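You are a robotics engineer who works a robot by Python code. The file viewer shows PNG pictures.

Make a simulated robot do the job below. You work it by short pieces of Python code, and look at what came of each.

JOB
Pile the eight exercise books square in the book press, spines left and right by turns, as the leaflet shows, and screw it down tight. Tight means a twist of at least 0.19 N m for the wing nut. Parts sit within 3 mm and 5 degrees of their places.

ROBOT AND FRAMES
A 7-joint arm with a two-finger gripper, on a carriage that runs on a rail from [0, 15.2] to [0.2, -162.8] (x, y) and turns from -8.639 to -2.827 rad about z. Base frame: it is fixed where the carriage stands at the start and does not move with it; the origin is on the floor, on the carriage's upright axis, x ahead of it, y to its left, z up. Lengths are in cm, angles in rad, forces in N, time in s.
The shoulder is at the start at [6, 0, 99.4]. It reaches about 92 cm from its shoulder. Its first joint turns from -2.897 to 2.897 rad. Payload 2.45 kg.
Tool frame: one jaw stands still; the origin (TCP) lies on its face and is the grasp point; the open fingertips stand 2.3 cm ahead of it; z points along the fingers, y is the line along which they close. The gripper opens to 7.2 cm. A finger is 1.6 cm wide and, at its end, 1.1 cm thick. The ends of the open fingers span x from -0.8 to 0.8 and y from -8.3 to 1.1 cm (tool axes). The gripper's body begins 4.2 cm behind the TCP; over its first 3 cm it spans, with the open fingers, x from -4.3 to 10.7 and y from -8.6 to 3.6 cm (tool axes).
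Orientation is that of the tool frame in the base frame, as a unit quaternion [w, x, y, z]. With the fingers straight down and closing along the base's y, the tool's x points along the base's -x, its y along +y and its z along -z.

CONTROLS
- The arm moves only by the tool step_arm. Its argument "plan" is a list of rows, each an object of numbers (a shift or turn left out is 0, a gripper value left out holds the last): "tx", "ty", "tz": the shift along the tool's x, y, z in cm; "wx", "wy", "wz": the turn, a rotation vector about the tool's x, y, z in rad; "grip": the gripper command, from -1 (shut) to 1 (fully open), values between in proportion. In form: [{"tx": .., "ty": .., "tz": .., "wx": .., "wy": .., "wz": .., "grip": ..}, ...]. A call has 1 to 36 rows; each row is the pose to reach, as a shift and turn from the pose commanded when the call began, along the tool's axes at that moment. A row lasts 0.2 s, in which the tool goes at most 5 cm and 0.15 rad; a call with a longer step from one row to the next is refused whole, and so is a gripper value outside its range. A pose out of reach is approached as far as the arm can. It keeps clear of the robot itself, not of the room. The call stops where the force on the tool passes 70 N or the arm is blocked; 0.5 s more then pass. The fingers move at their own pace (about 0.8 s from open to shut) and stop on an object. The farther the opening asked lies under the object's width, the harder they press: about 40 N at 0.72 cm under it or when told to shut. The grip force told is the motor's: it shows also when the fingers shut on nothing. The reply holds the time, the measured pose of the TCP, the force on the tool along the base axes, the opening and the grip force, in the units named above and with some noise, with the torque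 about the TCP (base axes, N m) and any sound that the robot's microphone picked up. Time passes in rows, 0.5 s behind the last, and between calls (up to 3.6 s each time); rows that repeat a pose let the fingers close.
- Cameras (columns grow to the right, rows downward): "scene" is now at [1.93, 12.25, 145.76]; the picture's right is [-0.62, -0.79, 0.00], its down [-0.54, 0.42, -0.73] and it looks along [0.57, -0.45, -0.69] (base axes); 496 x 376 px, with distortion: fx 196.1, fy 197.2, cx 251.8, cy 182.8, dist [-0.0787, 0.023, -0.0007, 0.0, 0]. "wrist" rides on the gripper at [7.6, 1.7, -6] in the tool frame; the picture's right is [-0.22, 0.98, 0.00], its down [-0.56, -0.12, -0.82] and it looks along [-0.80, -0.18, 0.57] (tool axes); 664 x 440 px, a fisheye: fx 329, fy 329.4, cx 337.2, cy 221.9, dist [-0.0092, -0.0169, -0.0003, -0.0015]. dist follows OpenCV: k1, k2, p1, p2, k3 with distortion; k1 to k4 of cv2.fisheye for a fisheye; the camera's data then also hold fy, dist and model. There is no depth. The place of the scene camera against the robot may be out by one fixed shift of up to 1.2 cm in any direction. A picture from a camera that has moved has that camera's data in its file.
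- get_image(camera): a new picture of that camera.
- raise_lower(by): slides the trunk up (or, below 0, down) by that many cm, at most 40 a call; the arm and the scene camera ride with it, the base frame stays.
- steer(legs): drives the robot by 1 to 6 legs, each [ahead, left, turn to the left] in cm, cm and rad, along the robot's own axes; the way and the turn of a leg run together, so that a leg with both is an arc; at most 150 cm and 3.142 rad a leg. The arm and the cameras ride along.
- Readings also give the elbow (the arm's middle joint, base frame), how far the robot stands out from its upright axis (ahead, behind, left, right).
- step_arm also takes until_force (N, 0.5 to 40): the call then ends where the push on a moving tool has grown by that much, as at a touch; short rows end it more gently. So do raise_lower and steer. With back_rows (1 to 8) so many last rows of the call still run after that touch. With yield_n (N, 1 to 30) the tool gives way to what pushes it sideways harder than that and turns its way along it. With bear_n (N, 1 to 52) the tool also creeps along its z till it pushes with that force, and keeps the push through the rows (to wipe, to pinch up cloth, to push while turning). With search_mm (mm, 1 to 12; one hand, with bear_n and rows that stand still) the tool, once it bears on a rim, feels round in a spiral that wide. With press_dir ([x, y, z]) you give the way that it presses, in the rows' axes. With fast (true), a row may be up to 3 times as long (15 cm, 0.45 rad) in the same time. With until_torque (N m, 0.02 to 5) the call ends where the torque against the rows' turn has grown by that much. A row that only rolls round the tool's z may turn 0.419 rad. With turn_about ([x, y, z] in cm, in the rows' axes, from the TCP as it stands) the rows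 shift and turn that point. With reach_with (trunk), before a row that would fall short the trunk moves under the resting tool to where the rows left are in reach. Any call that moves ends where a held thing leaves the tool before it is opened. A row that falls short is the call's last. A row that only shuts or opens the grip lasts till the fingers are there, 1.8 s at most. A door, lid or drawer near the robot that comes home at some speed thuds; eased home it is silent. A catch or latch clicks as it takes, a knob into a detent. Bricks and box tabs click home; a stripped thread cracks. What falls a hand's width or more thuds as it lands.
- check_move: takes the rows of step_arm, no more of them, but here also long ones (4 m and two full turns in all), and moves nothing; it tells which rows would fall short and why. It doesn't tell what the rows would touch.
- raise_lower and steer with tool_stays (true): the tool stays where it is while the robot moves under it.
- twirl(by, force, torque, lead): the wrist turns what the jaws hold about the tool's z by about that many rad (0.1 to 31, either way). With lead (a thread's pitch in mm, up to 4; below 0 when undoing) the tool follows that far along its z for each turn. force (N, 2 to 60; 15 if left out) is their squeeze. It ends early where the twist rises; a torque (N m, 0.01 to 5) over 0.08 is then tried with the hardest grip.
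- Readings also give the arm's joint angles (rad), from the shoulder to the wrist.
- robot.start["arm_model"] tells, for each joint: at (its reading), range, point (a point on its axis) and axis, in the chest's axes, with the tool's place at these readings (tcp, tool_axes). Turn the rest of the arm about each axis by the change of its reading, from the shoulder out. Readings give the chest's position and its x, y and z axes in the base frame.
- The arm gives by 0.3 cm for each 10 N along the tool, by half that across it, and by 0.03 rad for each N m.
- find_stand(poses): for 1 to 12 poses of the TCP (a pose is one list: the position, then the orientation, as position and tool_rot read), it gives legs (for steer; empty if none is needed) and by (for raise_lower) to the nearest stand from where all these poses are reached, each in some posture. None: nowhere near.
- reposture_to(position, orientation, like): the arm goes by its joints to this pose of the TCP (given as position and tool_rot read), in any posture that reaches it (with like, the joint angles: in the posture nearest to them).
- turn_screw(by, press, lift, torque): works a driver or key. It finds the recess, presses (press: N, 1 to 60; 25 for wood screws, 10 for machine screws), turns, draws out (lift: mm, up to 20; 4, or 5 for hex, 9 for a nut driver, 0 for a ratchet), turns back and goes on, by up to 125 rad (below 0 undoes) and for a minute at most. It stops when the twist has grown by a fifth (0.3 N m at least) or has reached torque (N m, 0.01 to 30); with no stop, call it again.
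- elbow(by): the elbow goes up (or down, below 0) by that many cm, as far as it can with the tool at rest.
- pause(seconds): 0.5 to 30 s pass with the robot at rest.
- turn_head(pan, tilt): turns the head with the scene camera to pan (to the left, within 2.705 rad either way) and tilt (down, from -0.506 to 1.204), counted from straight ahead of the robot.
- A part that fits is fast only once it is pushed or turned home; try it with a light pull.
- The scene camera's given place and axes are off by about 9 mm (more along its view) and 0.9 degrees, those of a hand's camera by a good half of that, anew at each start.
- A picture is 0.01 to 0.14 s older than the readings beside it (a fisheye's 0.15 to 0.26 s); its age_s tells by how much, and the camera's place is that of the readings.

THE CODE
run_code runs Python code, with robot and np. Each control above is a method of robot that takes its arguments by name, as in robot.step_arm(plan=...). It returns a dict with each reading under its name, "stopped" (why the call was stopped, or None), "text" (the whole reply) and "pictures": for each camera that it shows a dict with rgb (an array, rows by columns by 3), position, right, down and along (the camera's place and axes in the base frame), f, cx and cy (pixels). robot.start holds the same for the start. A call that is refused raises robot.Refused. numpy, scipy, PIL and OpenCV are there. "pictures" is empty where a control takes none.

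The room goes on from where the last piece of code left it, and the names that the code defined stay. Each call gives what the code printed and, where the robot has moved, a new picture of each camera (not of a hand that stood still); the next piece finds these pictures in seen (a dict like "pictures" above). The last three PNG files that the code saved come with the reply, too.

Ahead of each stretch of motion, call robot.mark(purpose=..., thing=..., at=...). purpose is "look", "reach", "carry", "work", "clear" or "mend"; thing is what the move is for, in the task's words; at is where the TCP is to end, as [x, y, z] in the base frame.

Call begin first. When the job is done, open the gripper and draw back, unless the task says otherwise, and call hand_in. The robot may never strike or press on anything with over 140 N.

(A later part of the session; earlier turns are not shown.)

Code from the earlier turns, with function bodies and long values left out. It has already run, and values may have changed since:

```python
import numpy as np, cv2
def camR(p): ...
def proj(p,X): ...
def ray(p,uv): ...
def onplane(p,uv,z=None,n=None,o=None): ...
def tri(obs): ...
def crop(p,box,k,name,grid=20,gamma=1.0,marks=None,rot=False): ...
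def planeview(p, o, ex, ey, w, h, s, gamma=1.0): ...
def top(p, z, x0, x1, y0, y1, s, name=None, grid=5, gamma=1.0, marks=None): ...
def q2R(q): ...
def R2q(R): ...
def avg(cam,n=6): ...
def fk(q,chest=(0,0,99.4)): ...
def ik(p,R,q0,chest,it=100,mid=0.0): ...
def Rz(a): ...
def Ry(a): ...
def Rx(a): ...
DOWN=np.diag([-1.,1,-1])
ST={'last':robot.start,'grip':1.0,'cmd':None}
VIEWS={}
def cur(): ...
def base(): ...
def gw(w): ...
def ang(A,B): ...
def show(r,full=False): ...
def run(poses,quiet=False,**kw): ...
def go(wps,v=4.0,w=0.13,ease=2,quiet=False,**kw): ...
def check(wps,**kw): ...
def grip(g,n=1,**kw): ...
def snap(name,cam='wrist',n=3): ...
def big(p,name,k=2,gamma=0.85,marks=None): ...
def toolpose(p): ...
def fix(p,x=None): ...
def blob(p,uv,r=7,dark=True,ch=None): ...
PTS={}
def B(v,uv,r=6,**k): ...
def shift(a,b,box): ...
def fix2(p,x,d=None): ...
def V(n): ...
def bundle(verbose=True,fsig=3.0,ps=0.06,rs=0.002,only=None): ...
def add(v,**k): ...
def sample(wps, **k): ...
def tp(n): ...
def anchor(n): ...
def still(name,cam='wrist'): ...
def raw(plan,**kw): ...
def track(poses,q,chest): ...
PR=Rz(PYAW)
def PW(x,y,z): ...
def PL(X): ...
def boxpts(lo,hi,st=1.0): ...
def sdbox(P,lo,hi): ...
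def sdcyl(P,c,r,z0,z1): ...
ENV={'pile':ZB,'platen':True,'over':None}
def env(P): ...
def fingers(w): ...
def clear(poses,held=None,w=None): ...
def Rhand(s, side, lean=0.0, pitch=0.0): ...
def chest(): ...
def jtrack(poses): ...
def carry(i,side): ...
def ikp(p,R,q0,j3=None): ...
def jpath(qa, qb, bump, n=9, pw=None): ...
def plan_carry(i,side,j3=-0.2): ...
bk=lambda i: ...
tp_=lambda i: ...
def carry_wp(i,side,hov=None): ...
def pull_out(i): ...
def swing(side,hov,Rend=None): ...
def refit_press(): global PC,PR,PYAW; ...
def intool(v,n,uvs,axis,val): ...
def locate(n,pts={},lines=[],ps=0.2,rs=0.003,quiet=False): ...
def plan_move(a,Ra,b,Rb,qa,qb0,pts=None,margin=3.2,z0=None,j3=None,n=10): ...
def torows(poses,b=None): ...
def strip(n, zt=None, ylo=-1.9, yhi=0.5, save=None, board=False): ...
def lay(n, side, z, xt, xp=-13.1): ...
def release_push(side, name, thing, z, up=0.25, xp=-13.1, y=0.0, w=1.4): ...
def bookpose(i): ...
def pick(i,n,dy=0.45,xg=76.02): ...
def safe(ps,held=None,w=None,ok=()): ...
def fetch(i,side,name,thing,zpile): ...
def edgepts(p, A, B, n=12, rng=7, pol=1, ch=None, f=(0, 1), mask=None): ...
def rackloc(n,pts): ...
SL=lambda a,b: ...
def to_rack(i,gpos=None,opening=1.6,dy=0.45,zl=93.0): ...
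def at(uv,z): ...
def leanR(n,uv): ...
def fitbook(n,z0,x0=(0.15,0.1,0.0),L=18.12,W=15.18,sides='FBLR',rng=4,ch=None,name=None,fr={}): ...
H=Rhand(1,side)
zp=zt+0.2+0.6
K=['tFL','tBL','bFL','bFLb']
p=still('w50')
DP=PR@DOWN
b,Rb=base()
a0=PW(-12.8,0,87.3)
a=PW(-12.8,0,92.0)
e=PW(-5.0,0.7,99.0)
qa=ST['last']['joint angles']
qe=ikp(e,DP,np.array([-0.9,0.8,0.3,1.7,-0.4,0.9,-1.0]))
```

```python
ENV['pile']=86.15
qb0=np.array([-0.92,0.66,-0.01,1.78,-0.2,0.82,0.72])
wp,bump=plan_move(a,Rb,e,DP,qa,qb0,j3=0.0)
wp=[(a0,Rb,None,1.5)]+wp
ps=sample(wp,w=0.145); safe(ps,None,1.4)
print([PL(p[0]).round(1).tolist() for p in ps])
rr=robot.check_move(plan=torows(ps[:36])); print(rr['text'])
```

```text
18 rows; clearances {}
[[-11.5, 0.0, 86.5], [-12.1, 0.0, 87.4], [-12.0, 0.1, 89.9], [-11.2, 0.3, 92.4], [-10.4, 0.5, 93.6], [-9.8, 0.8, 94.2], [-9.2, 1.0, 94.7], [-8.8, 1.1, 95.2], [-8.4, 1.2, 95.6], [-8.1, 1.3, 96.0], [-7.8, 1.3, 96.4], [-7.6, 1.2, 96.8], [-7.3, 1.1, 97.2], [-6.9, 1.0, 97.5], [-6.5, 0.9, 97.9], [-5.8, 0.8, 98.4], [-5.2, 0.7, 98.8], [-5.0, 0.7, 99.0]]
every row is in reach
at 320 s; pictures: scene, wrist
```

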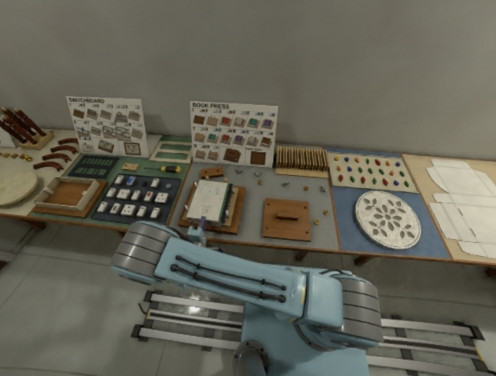

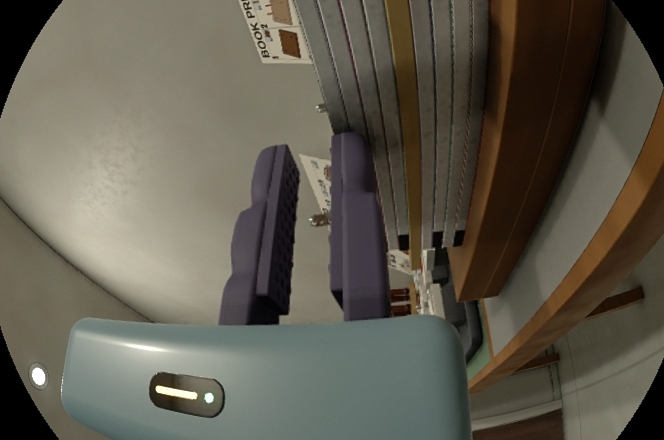

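```python
robot.mark(purpose='reach',thing='back edge of the four upper books',at=PW(11.0,0.7,85.8).tolist())
r=run(ps); p=still('w51'); big(p,'a.png',marks=proj(V('w51'),list(PTS.values())))
```

```text
t 324.5 p [37.88, -15.35, 98.91] q [-0.001, 0.016, 1.0, -0.003] F [-0.6, 0.6, -0.2] T [0.01, 0.01, 0.0] w 1.41 gf 0.1 J [-0.38  0.82  0.81  1.77 -1.02  1.04  1.28]
  >> joints allow a turn about the tool's z of: [4.363, -4.363]
at 325 s; pictures: scene, wrist, a.png
```

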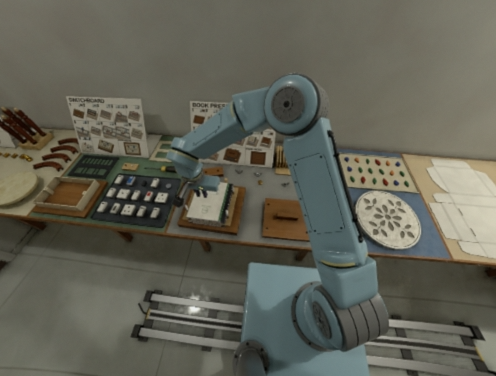

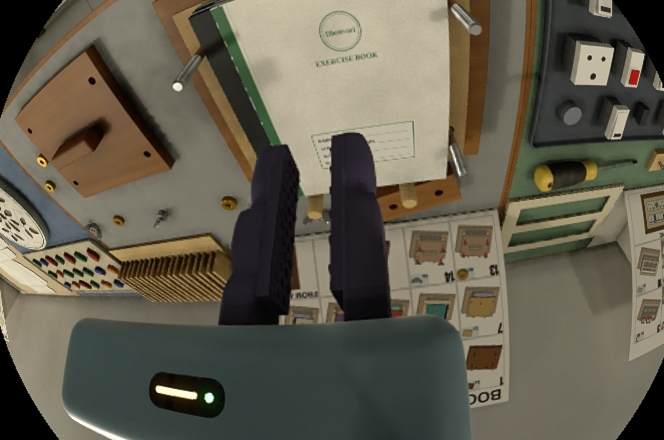

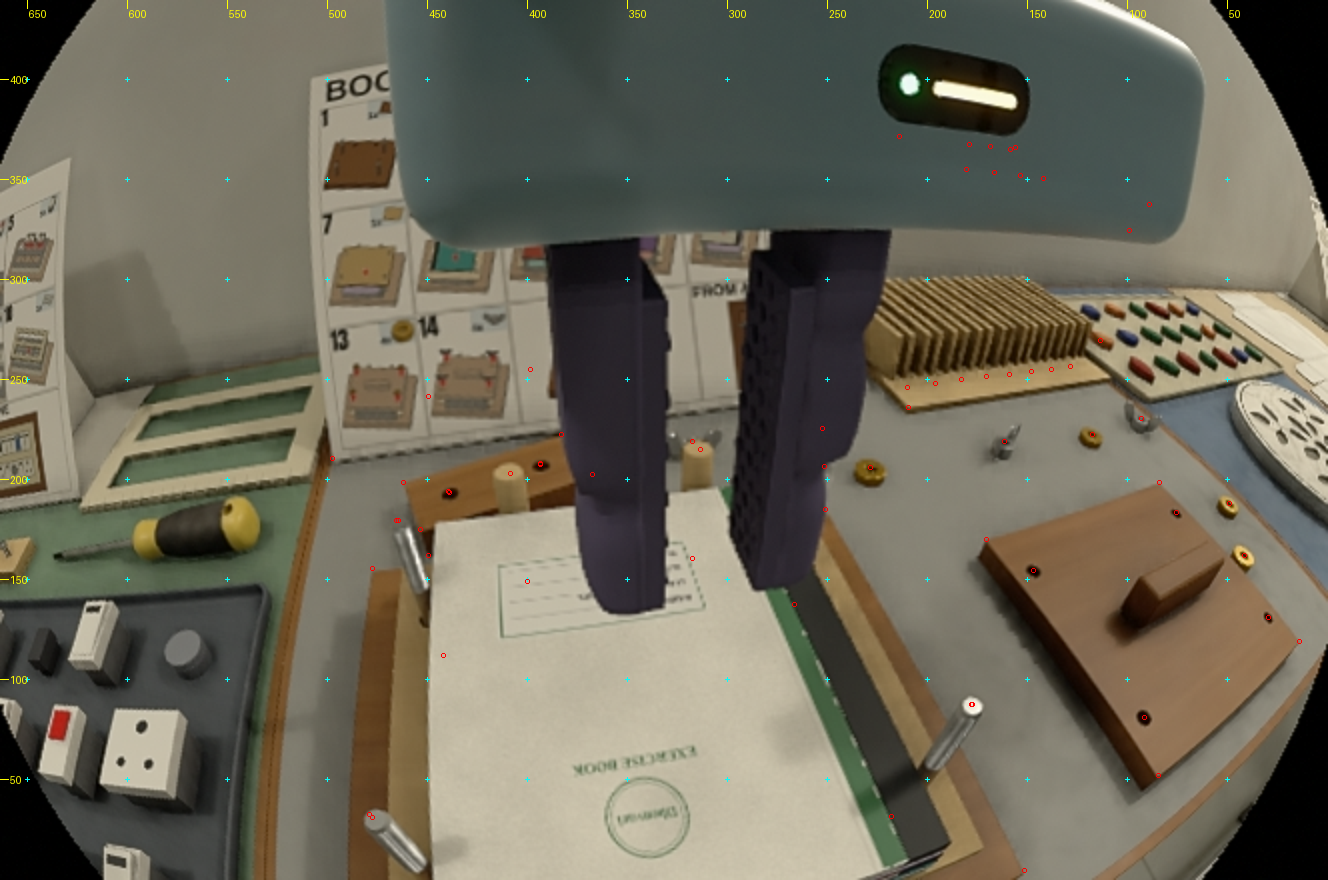

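```python
v=V('w51')
crop(v,(380,0,500,220),5,'a.png',grid=10,marks=proj(v,list(PTS.values())))
crop(v,(130,0,340,230),5,'b.png',grid=10,marks=proj(v,list(PTS.values())))
crop(v,(0,30,190,240),6,'c.png',grid=10,marks=proj(v,list(PTS.values())))
```

```text
at 325 s; pictures: a.png, b.png, c.png
```

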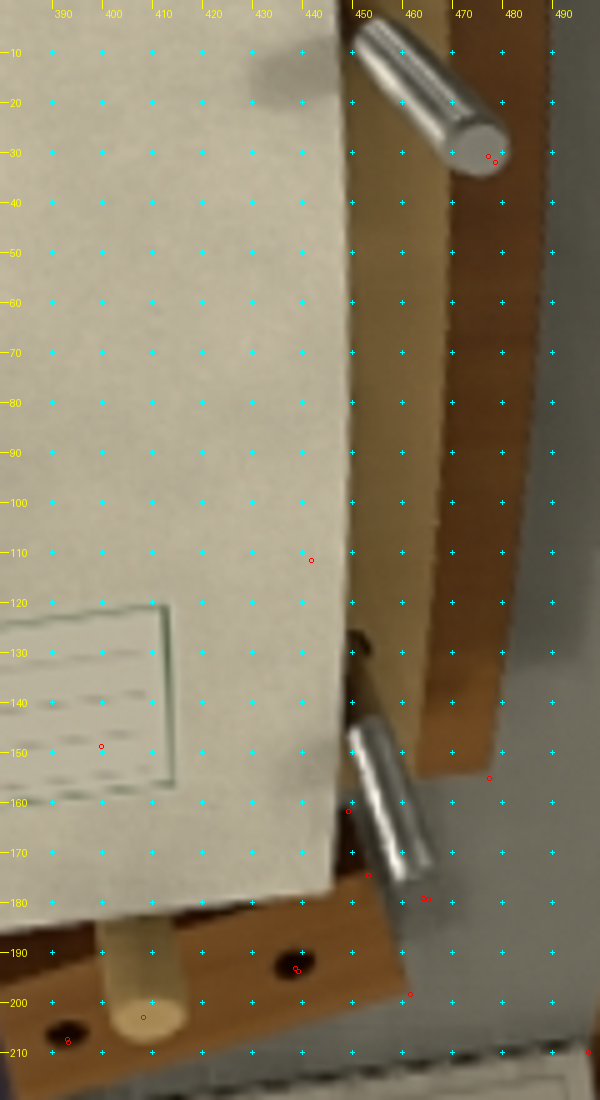

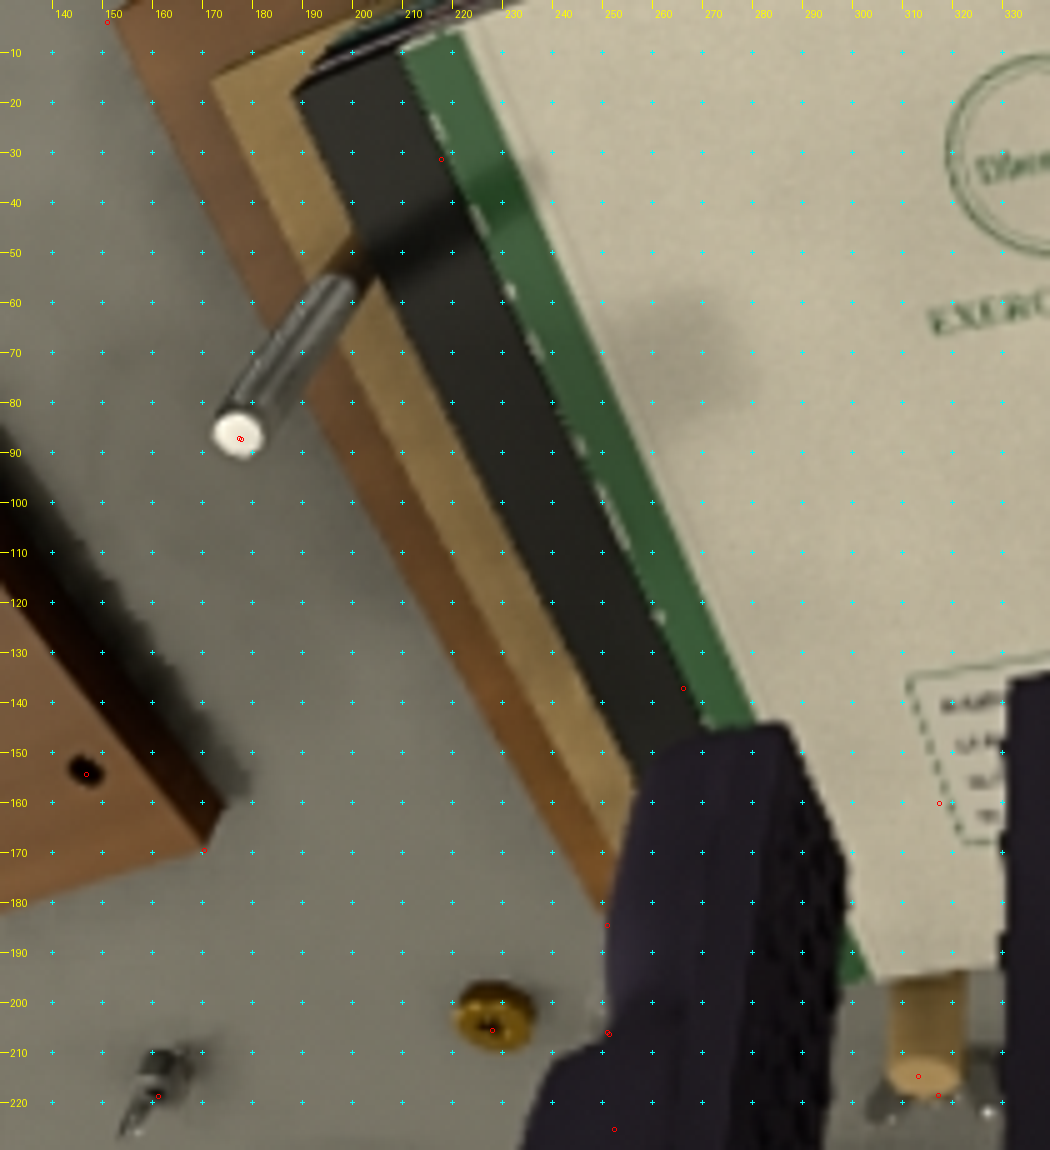

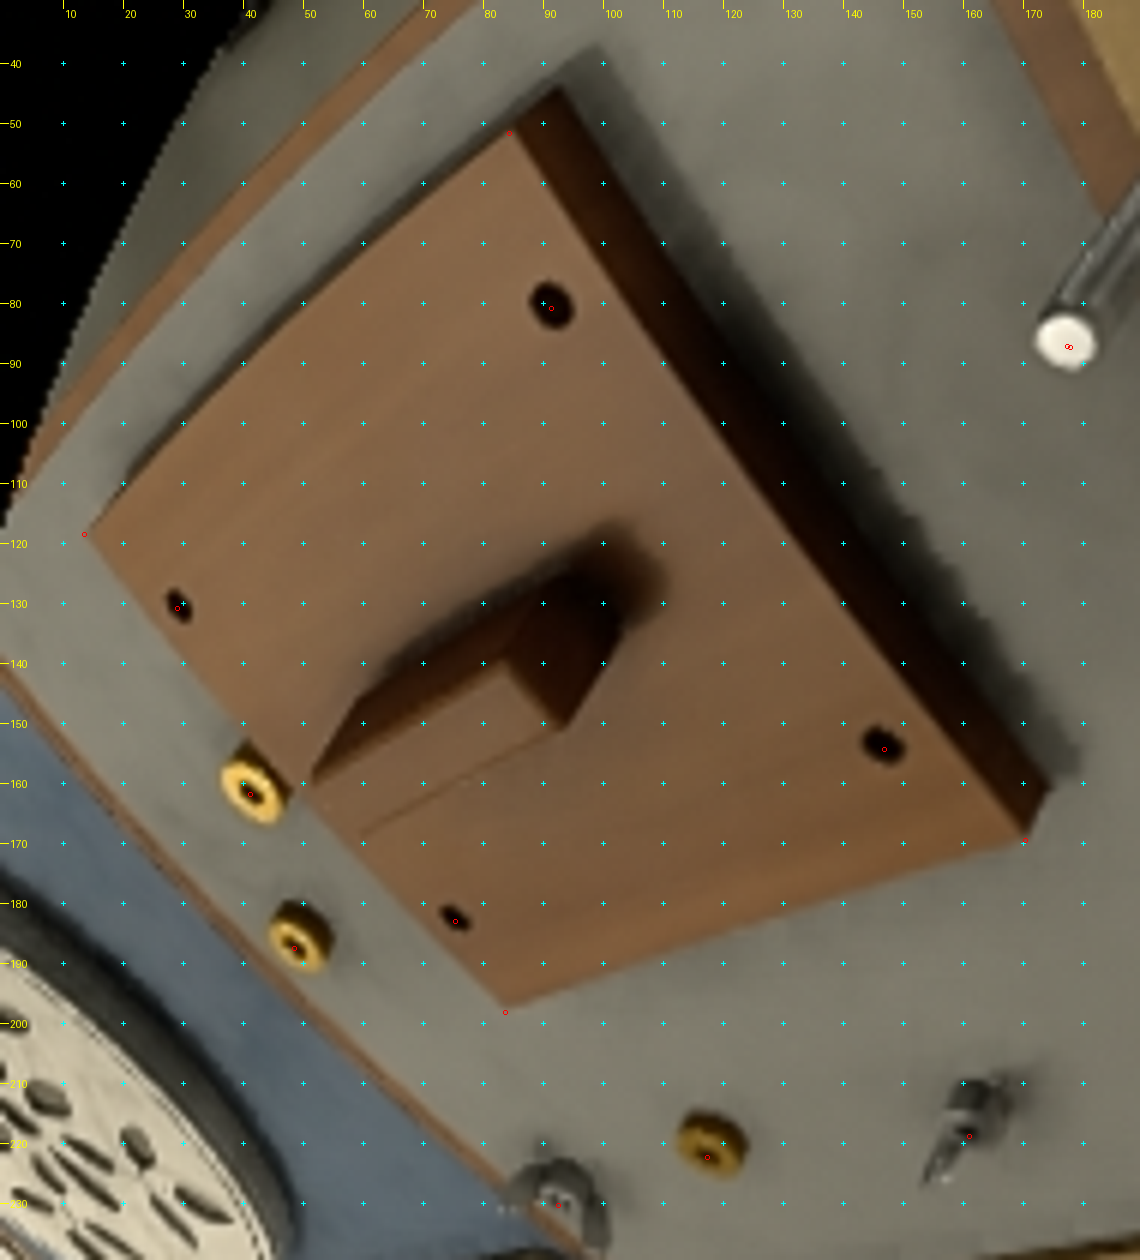

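```python
locate('w51',{'tFL':(476.0,29.4),'tFR':(177.1,86.5),'pl_hFL':(91.4,80.3),'pl_hBL':(146.7,153.7),'pl_hFR':(29.3,130.5),'pl_hBR':(75.3,182.5),'pl_BL':(170.2,169.3),'base_BL':(477.2,154.0),'hh_L':(438.5,192.3),'hh_R':(392.7,206.3),'w1':(227.8,204.8)},rs=0.005)
v=V('w51')
par=fitbook('w51',86.13,fr={'F':(0.75,0.98),'B':(0.02,0.3),'L':(0.2,0.98),'R':(0.03,0.65)},name='a.png')
for nm,uv,zz_ in [('pegL',(409.2,203.5),87.78),('pegR',(314.3,215.0),87.75),('bookBL',(446,177.6),86.13),('bookFR',(188,18),86.13),('boardFR',(171.8,16),83.83),('boardBL',(462,156.5),83.83)]:
    print(nm,PL(onplane(v,np.array(uv,float),z=zz_).reshape(3)).round(2))
for zz_ in (81.6,81.8,82.0,82.2):
    print(zz_,[onplane(v,np.array(uv,float),z=zz_).reshape(3)[:2].round(2).tolist() for uv in [(83.5,139.5),(93.7,150.8),(59.3,168.5),(51.3,160.0)]])
```

```text
w51 shift [0.04 0.06 0.05] [-0.5 -1.2 -1.1] res [[0.1, -0.1, 0.1, 0.0, -0.1, 0.1, -0.0, 0.1, -0.1, 0.0, 0.1, 0.1, 0.1, -0.4, -0.1, 0.1, -0.2, 0.0, 0.1, 0.1, 0.1, 0.0]] tool in press [-4.908  0.824 98.848]
w51 centre [0.23 0.11] yaw deg -0.43 z 86.09 {'F': 14, 'B': 24, 'L': 24, 'R': 24} med res 0.28
pegL [10.18  4.15 87.78]
pegR [10.24 -4.28 87.75]
bookBL [ 9.26  7.7  86.13]
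bookFR [-8.82 -7.39 86.13]
boardFR [-9.03 -9.68 83.83]
boardBL [ 9.2   9.75 83.83]
81.6 [[40.6, -45.12], [42.6, -45.03], [42.49, -53.87], [40.7, -53.91]]
81.8 [[40.51, -44.84], [42.49, -44.76], [42.39, -53.52], [40.61, -53.57]]
82.0 [[40.42, -44.57], [42.39, -44.49], [42.29, -53.18], [40.52, -53.22]]
82.2 [[40.34, -44.3], [42.28, -44.22], [42.18, -52.83], [40.43, -52.87]]
at 325 s; pictures: a.png
```

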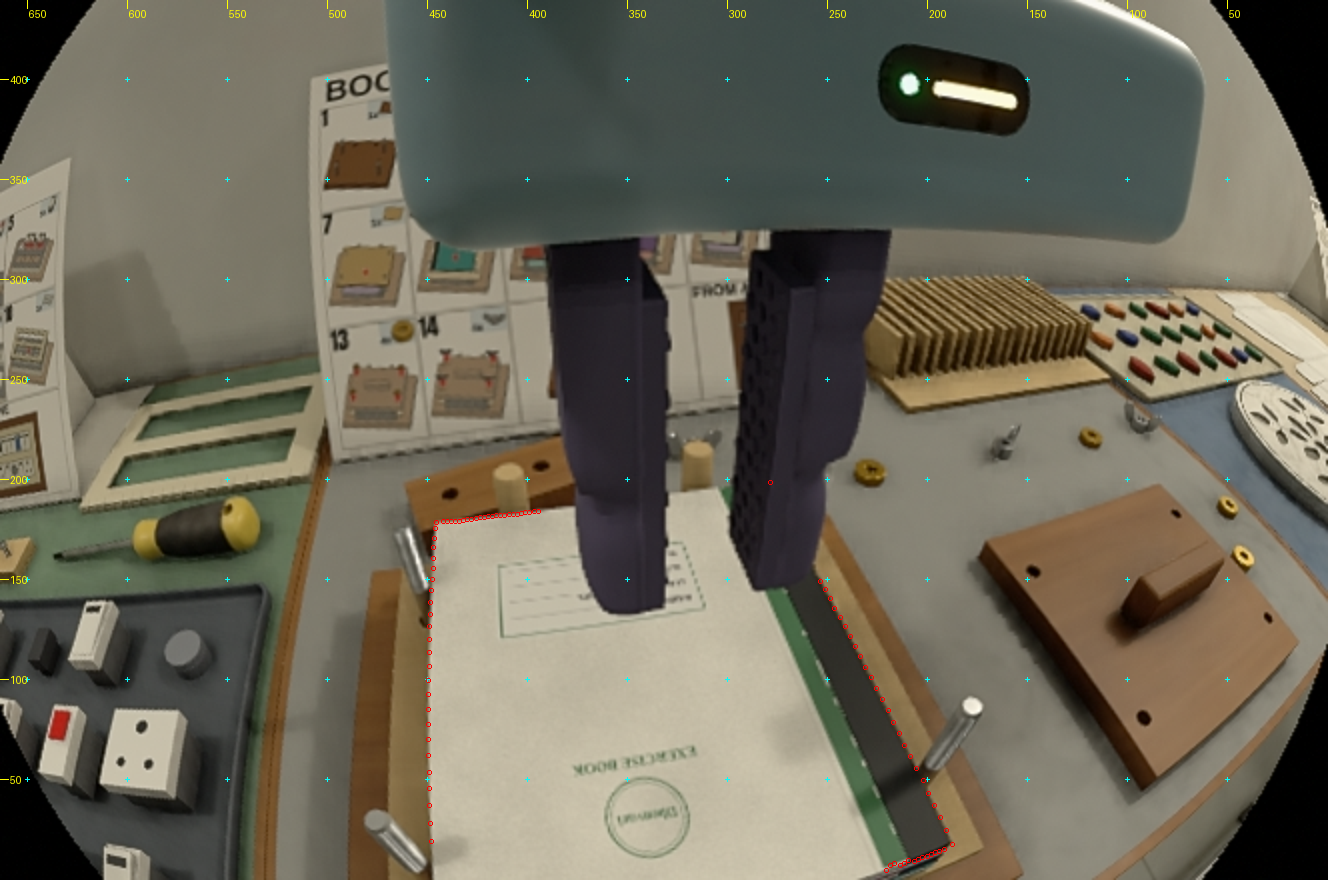

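```python
anchor('w51')
wp=[(PW(5.0,1.2,96.5),DP,None,4.0),(PW(11.0,1.5,92.0),DP,None,2.5)]
ps=sample(wp); safe(ps,None,1.4)
r=run(ps); p=still('w52'); big(p,'a.png',marks=proj(V('w52'),list(PTS.values())))
```

```text
8 rows; clearances {}
t 326.8 p [53.82, -15.14, 92.06] q [-0.002, 0.016, 1.0, 0.0] F [-0.6, 0.4, -0.1] T [0.0, -0.02, 0.01] w 1.41 gf 0.0 J [-0.35  1.1   0.7   1.3  -1.07  1.18  0.89]
  >> joints allow a turn about the tool's z of: [4.014, -3.84]
at 327 s; pictures: scene, wrist, a.png
```

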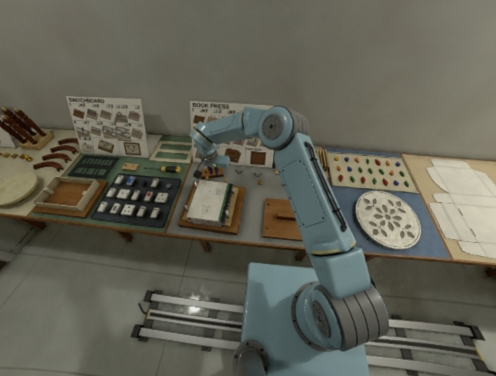

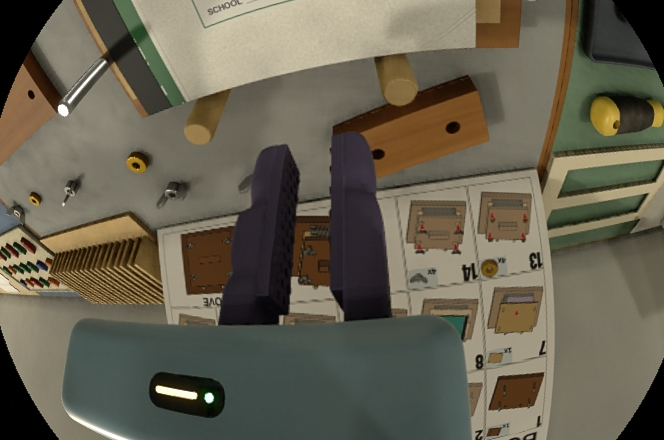

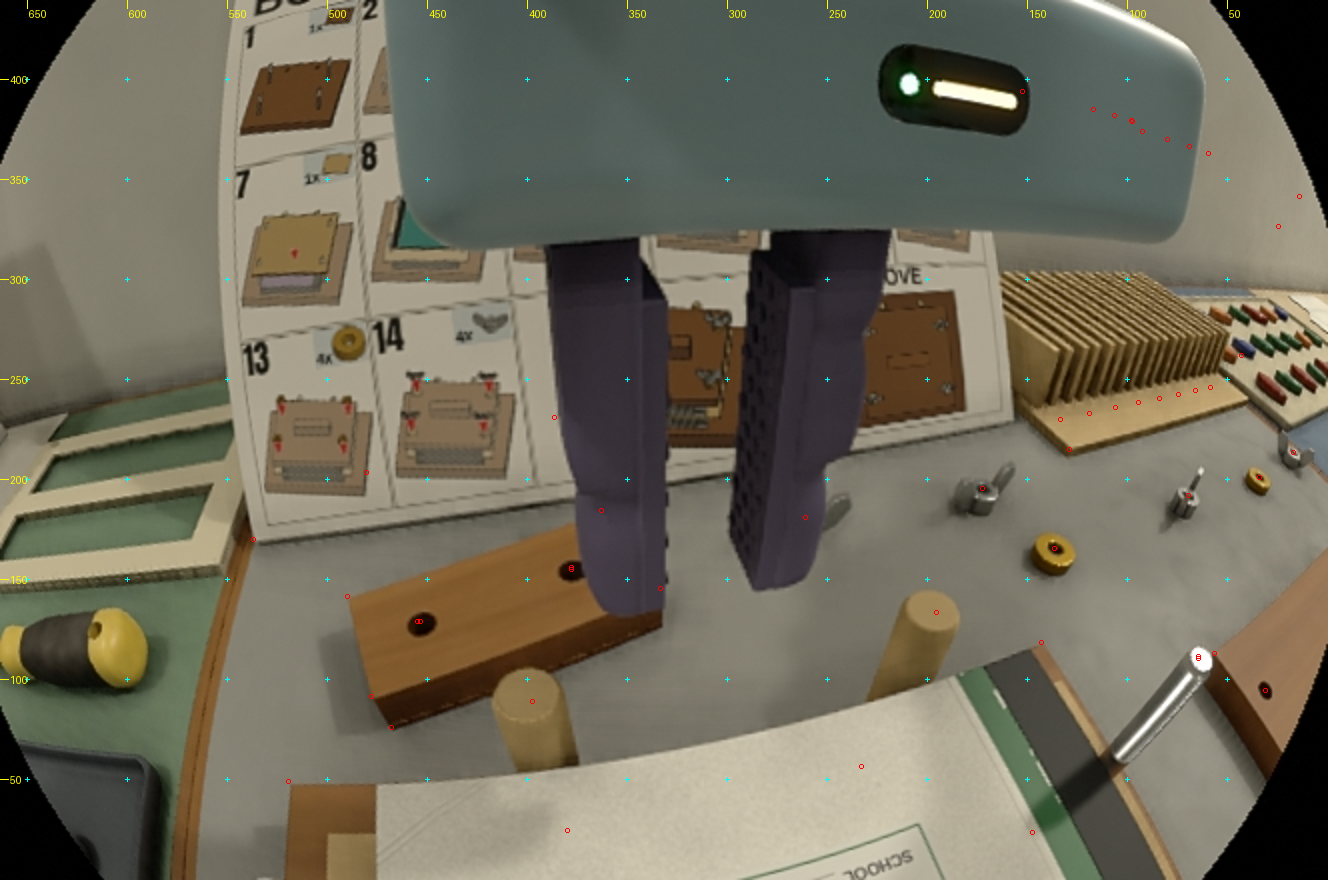

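```python
v=V('w52')
crop(v,(350,10,540,180),6,'a.png',grid=10,marks=proj(v,list(PTS.values())))
crop(v,(10,50,240,220),6,'b.png',grid=10,marks=proj(v,list(PTS.values())))
```

```text
at 327 s; pictures: a.png, b.png
```

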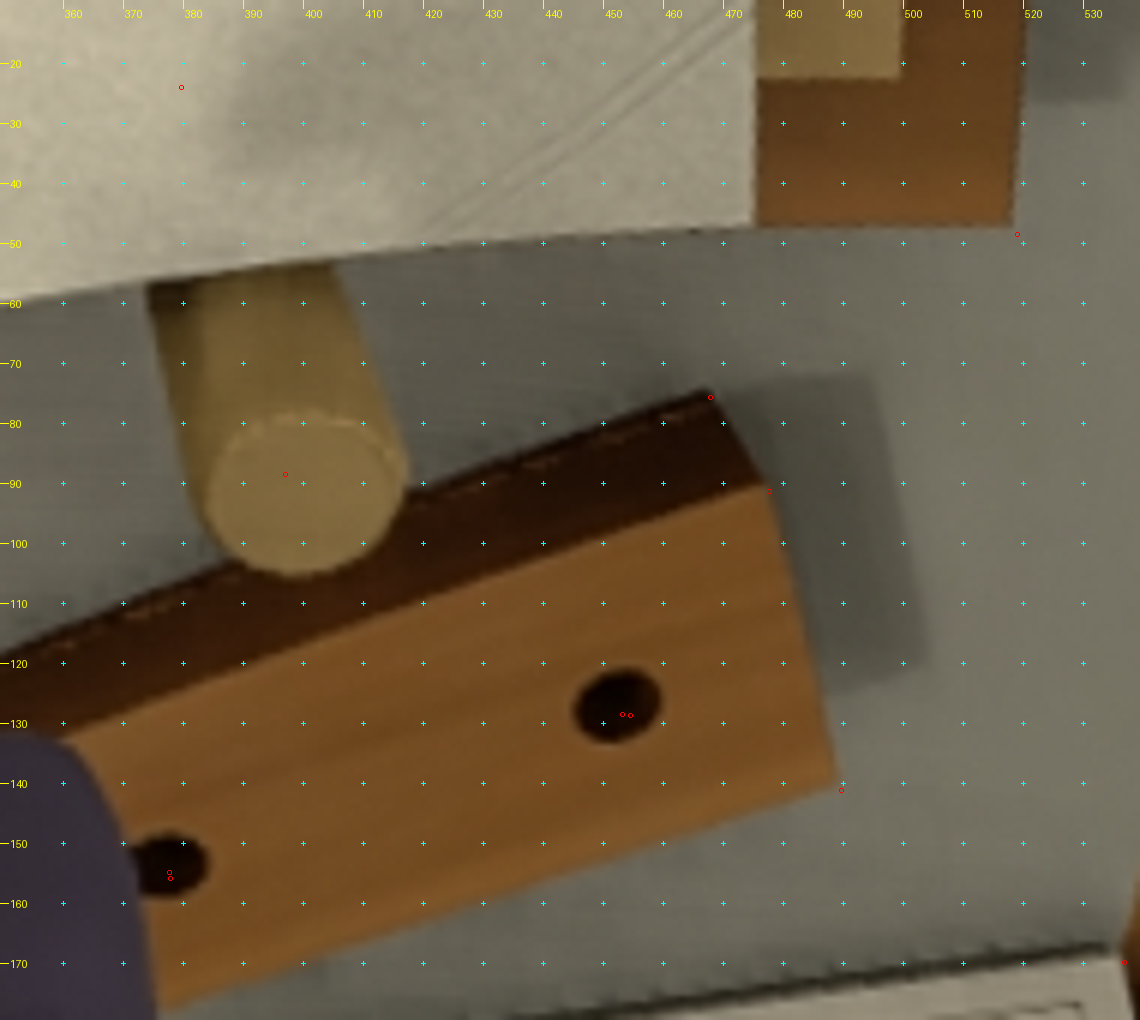

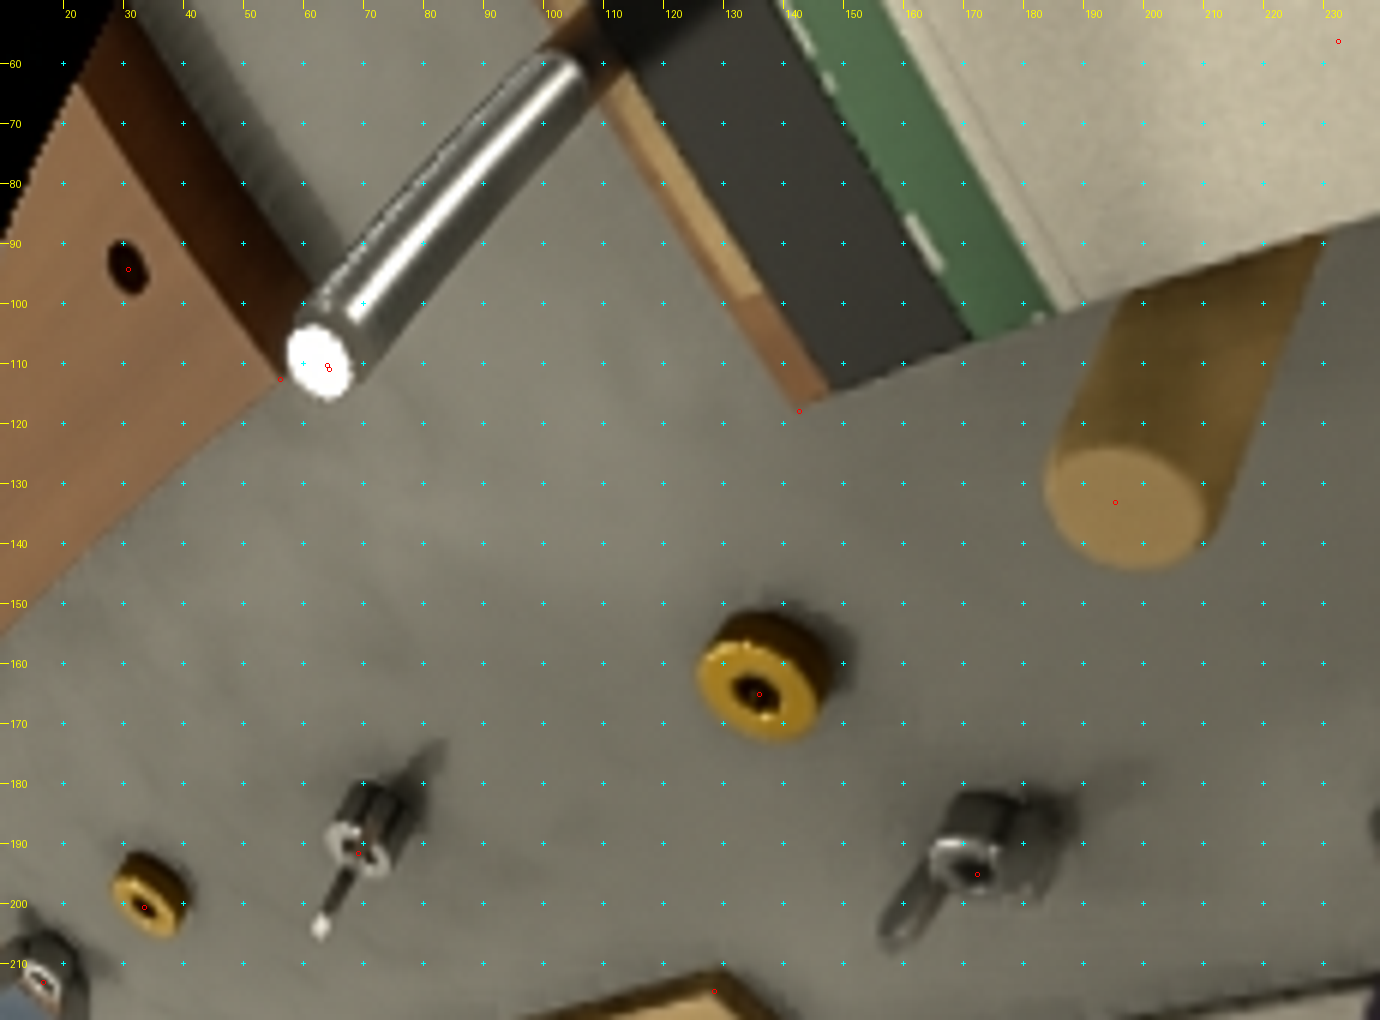

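```python
locate('w52',{'tBR':(62.7,109.7),'pl_hBL':(30.7,94.0),'pl_BL':(56.2,112.5),'base_BL':(518.2,47.2),'base_BR':(142.5,117.6),'hh_L':(452.3,127.0),'hh_R':(376.8,153.6),'w1':(135.5,164.8),'blk_FL':(477,90.2),'blk_BL':(489.2,140.3),'w2':(33.5,200.5)},rs=0.005)
v=V('w52'); v1=V('w51')
def tri2(a,b):
    X=tri([(v1,a),(v,b)]); return X
for nm,a_,b_ in [('pegL',(409.2,203.5),(399.8,91.8)),('pegR',(314.3,215.0),(197.0,134.0)),('bookBL',(446,177.6),(475.3,47.3)),('boardBL',(462,156.5),(499.7,22.5))]:
    X=tri2(a_,b_); X=X[0] if isinstance(X,tuple) else X
    print(nm,PL(X).round(2))
for nm,uv,zz_ in [('pegL',(399.8,91.8),87.8),('pegR',(197,134),87.8),('bookBL',(475.3,47.3),86.1),('bookBR',(147.6,115),86.1),('boardBL',(499.7,22.5),83.83),('boardBR',(136,99),83.83)]:
    print(nm,PL(onplane(v,np.array(uv,float),z=zz_).reshape(3)).round(2))
# peg face at the height of the book edge
for uv in [(373.8,56.7),(405,53),(196.5,98),(230.5,88)]: print(PL(onplane(v,np.array(uv,float),z=86.1).reshape(3)).round(2))
```

```text
w52 shift [0.09 0.08 0.03] [-0.6  0.4 -1.6] res [[0.5, 0.2, -0.0, 0.1, -0.3, -0.2, -0.1, -0.3, -0.6, -0.3, 0.2, 0.4, 0.1, 0.4, 0.0, -0.0, -0.1, -0.1, 0.1, -0.2, 0.1, -0.0]] tool in press [10.982  1.496 91.985]
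pegL [10.12  4.16 87.83]
pegR [10.26 -4.29 87.72]
bookBL [ 9.45  7.73 85.96]
boardBL [ 9.12  9.72 83.91]
pegL [10.14  4.18 87.8 ]
pegR [10.2  -4.22 87.8 ]
bookBL [ 9.37  7.67 86.1 ]
bookBR [ 9.35 -7.41 86.1 ]
boardBL [ 9.15  9.76 83.83]
boardBR [ 9.21 -9.48 83.83]
[ 9.4   3.47 86.1 ]
[ 9.41  4.72 86.1 ]
[ 9.39 -4.42 86.1 ]
[ 9.42 -2.67 86.1 ]
at 327 s; pictures: none, as the robot has not moved
```

```python
anchor('w52')
robot.mark(purpose='work',thing='stop pegs and upper books (square them)',at=PW(11.35,3.57,88.9).tolist())
r=go([(PW(12.3,3.57,91.0),DP,1.0,1.2),(PW(12.2,3.57,88.9),DP,1.0,1.0)],ease=1)
p=still('w53'); big(p,'a.png',marks=proj(V('w53'),list(PTS.values())))
print(PL(tp('w53')[0]),PR.T@tp('w53')[1])
```

```text
t 329.0 p [55.22, -13.21, 88.92] q [0.003, 0.019, 1.0, 0.002] F [-0.4, -0.4, -0.3] T [0.0, -0.04, 0.03] w 7.2 gf 0.0 J [-0.4   1.19  0.67  1.17 -1.08  1.19  0.86]
  >> joints allow a turn about the tool's z of: [3.491, -3.84]
[12.197  3.513 88.836] [[-1.     0.004  0.003]
 [ 0.004  1.     0.003]
 [-0.003  0.003 -1.   ]]
at 330 s; pictures: scene, wrist, a.png
```

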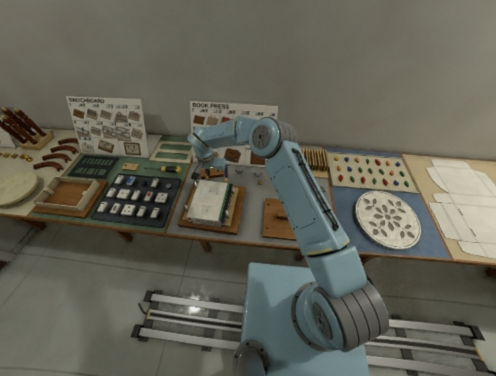

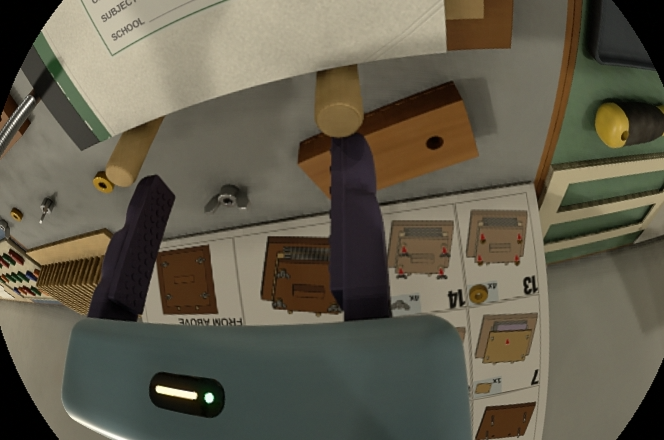

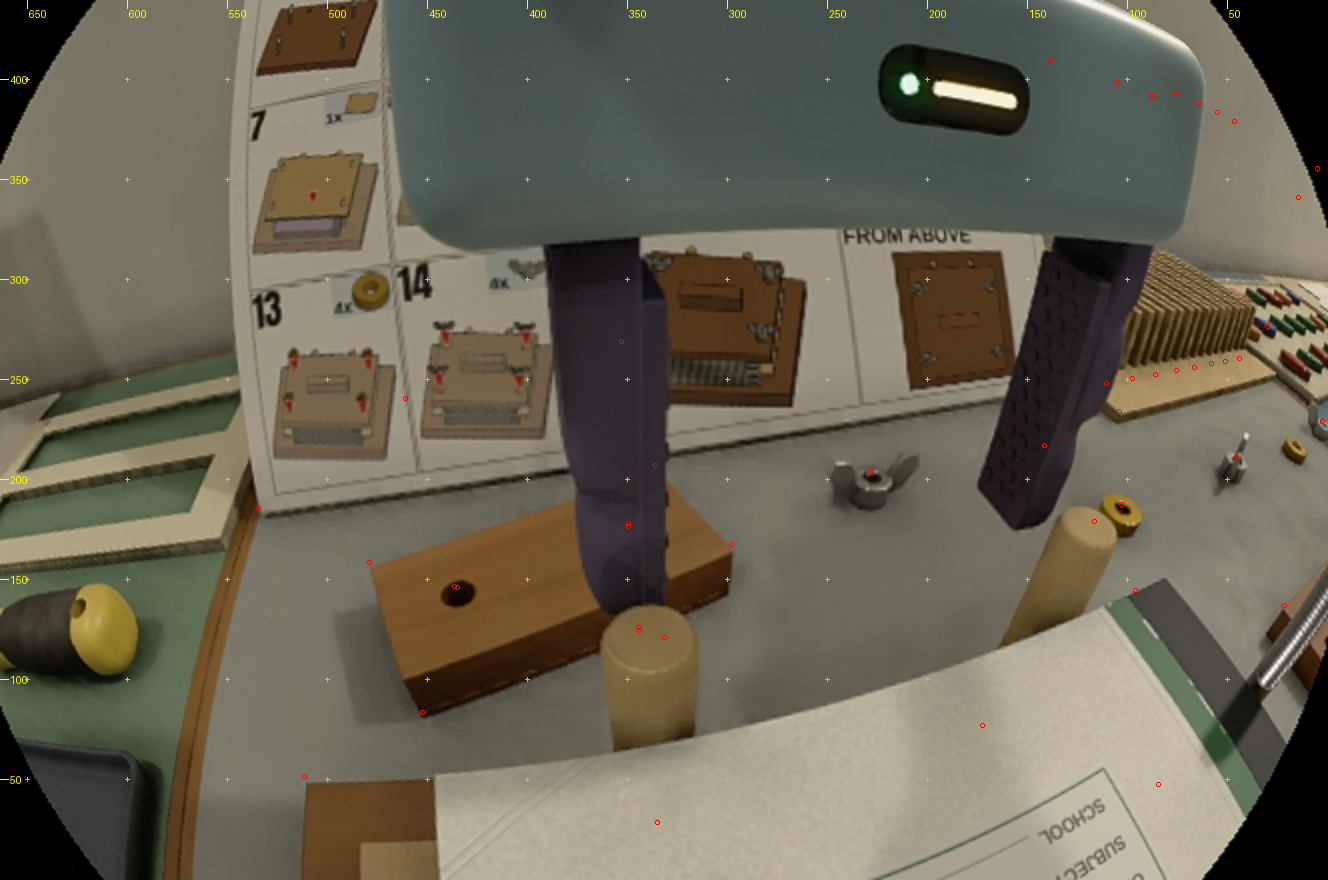

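```python
def track(src,dst,pts,r=9,s=8):
    # carry points of known place from one located view to another by warped template match
    vs,vd=V(src),V(dst); out={}
    g=lambda a:np.asarray(a,np.float32).mean(2)
    for k,X in pts.items():
        X=np.asarray(X,float); uv=proj(vd,X[None])[0]
        if not(r+s<uv[0]<664-r-s and r+s<uv[1]<440-r-s): continue
        uu,vv=np.meshgrid(np.arange(-r,r+1)+round(uv[0]),np.arange(-r,r+1)+round(uv[1]))
        W=onplane(vd,np.c_[uu.ravel(),vv.ravel()].astype(float),z=X[2]); m=proj(vs,W).reshape(2*r+1,2*r+1,2).astype(np.float32)
        T=cv2.remap(g(vs['rgb']),m[...,0],m[...,1],cv2.INTER_CUBIC)
        u0,v0=round(uv[0]),round(uv[1]); I=g(vd['rgb'])[v0-r-s:v0+r+s+1,u0-r-s:u0+r+s+1]
        C=cv2.matchTemplate(I,T,cv2.TM_CCOEFF_NORMED); j,i=np.unravel_index(C.argmax(),C.shape)
        if C.max()<0.85 or min(i,j)==0 or max(i,j)==2*s: continue
        f=lambda a,b,c:0.5*(a-c)/(a-2*b+c)
        out[k]=(uv[0]+i-s+f(*C[j,i-1:i+2]),uv[1]+j-s+f(*C[j-1:j+2,i]))
    return out
K=['base_BL','hh_L','blk_FL','blk_BL','w1','w2','n3','blk_FR']
o=track('w52','w53',{k:PTS[k] for k in K}); print(o)
locate('w53',o,rs=0.005)
v=V('w53'); crop(v,(80,20,520,220),3,'a.png',grid=20,marks=proj(v,list(PTS.values())))
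```

```text
{'base_BL': (np.float64(510.21361937991344), np.float64(47.53660210088151)), 'hh_L': (np.float64(434.2428360020109), np.float64(142.7276263619067)), 'blk_FL': (np.float64(462.4424214889707), np.float64(99.36342819656669)), 'blk_BL': (np.float64(478.0913530392168), np.float64(155.62654236316567)), 'n3': (np.float64(44.81175530151063), np.float64(209.26184095889587))}
w53 shift [0.14 0.   0.12] [-0.4 -0.4  1. ] res [[0.3, 0.0, 0.1, -0.1, -0.6, 0.2, 0.2, -0.2, 0.0, 0.0]] tool in press [12.337  3.525 88.961]
at 330 s; pictures: a.png
```

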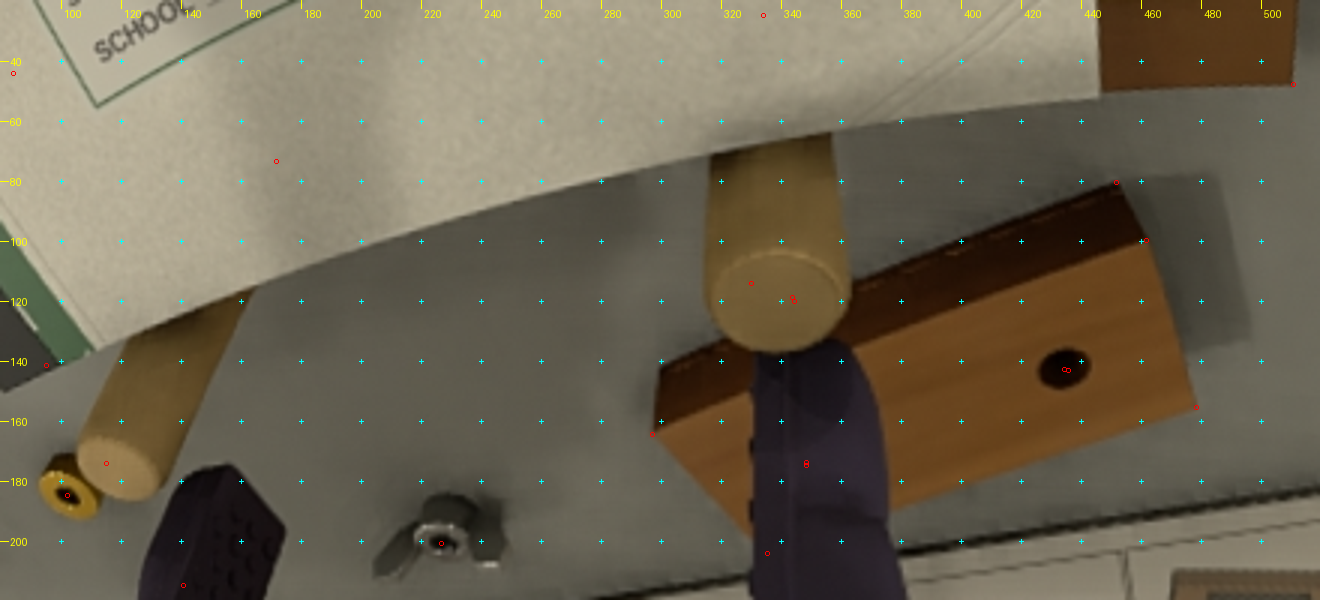

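```python
r=go([(PW(11.8,3.57,88.85),DP,None,0.4),(PW(11.28,3.57,88.85),DP,None,0.2)],ease=1,until_force=10)
p=still('w54'); print(ST['last']['wrist_force'])
o=track('w52','w54',{k:PTS[k] for k in K}); print(list(o))
locate('w54',o,rs=0.005)
v=V('w54'); crop(v,(80,20,520,220),3,'a.png',grid=20,marks=proj(v,list(PTS.values())))
```

```text
t 330.8 p [54.24, -13.28, 88.92] q [0.003, 0.018, 1.0, 0.001] F [1.8, -1.0, 0.8] T [0.0, -0.02, 0.1] w 7.2 gf 0.1 J [-0.39  1.18  0.7   1.21 -1.11  1.18  0.91]
  >> joints allow a turn about the tool's z of: [3.491, -3.84]
[2.2, 0.0, 0.8]
['base_BL', 'hh_L', 'blk_FL', 'blk_BL', 'w2', 'n3']
w54 shift [ 0.08 -0.03  0.02] [-0.5  0.4  0.4] res [[0.3, 0.0, 0.2, -0.1, -0.7, 0.2, 0.2, -0.1, -0.1, 0.2, 0.1, -0.1]] tool in press [11.358  3.471 88.991]
at 331 s; pictures: scene, wrist, a.png
```

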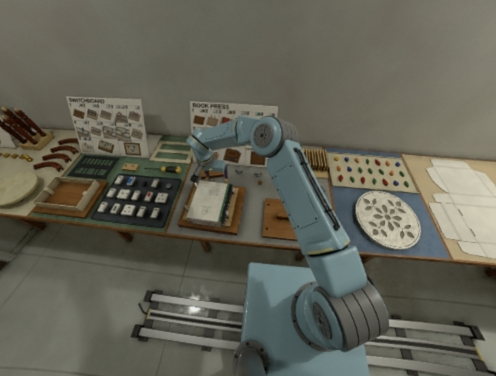

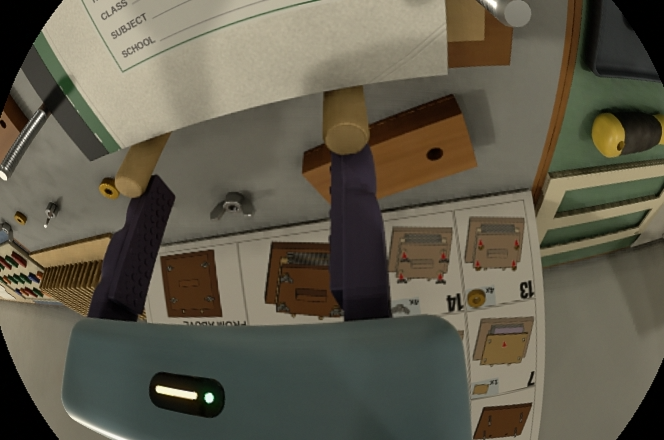

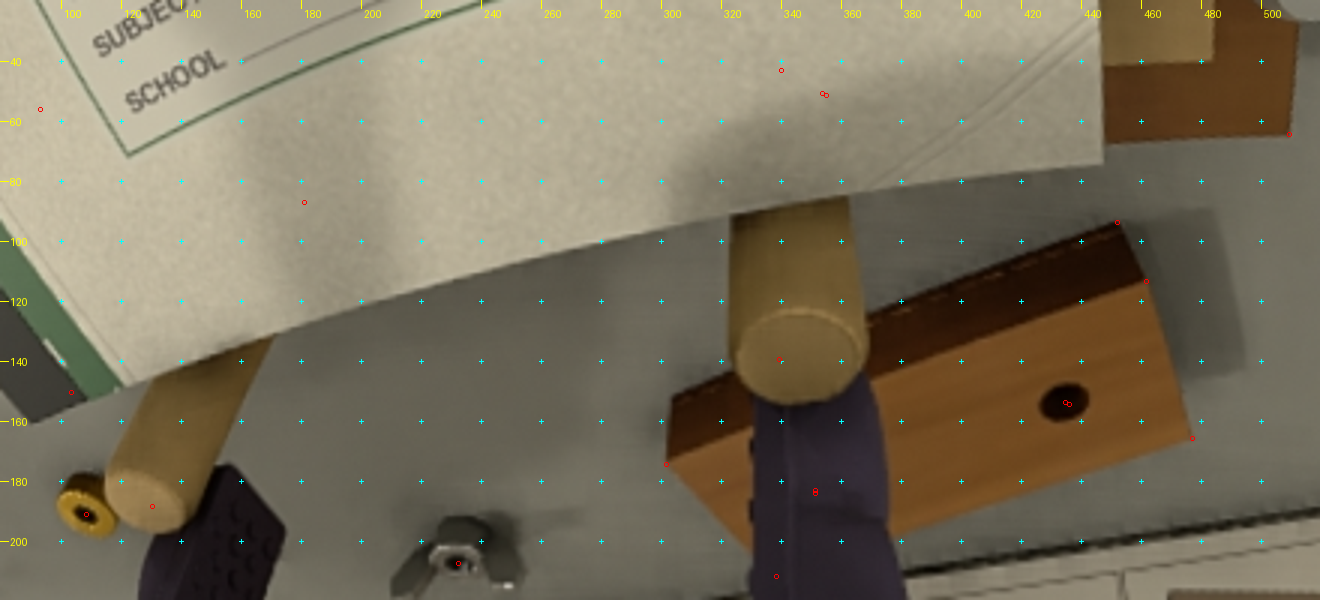

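```python
def backedge(n,z=86.1):
    v=V(n); e=edgepts(v,PW(9.25,-5.5,z),PW(9.25,7.3,z),30,7,pol=0,ch=0)
    Q=np.array([PL(x) for x in onplane(v,e,z=z)]); c=np.polyfit(Q[:,1],Q[:,0],1); return c.round(3),np.std(Q[:,0]-np.polyval(c,Q[:,1])).round(3)
for n,pl,pr,bd in [('w53',(339.5,119.8),(119.0,175.5),(483,18.5)),('w54',(345.3,138.2),(127.5,186.3),(484,40))]:
    v=V(n); print(n,backedge(n),[PL(onplane(v,np.array(uv,float),z=z_).reshape(3)).round(2).tolist() for uv,z_ in ((pl,87.8),(pr,87.8),(bd,83.85))])
```

```text
w53 (array([-0.003,  9.385]), np.float64(0.009)) [[10.13, 4.22, 87.8], [10.17, -4.12, 87.8], [9.18, 9.73, 83.85]]
w54 (array([-0.001,  9.201]), np.float64(0.004)) [[9.87, 4.19, 87.8], [9.87, -4.28, 87.8], [9.12, 9.74, 83.85]]
at 331 s; pictures: none, as the robot has not moved
```

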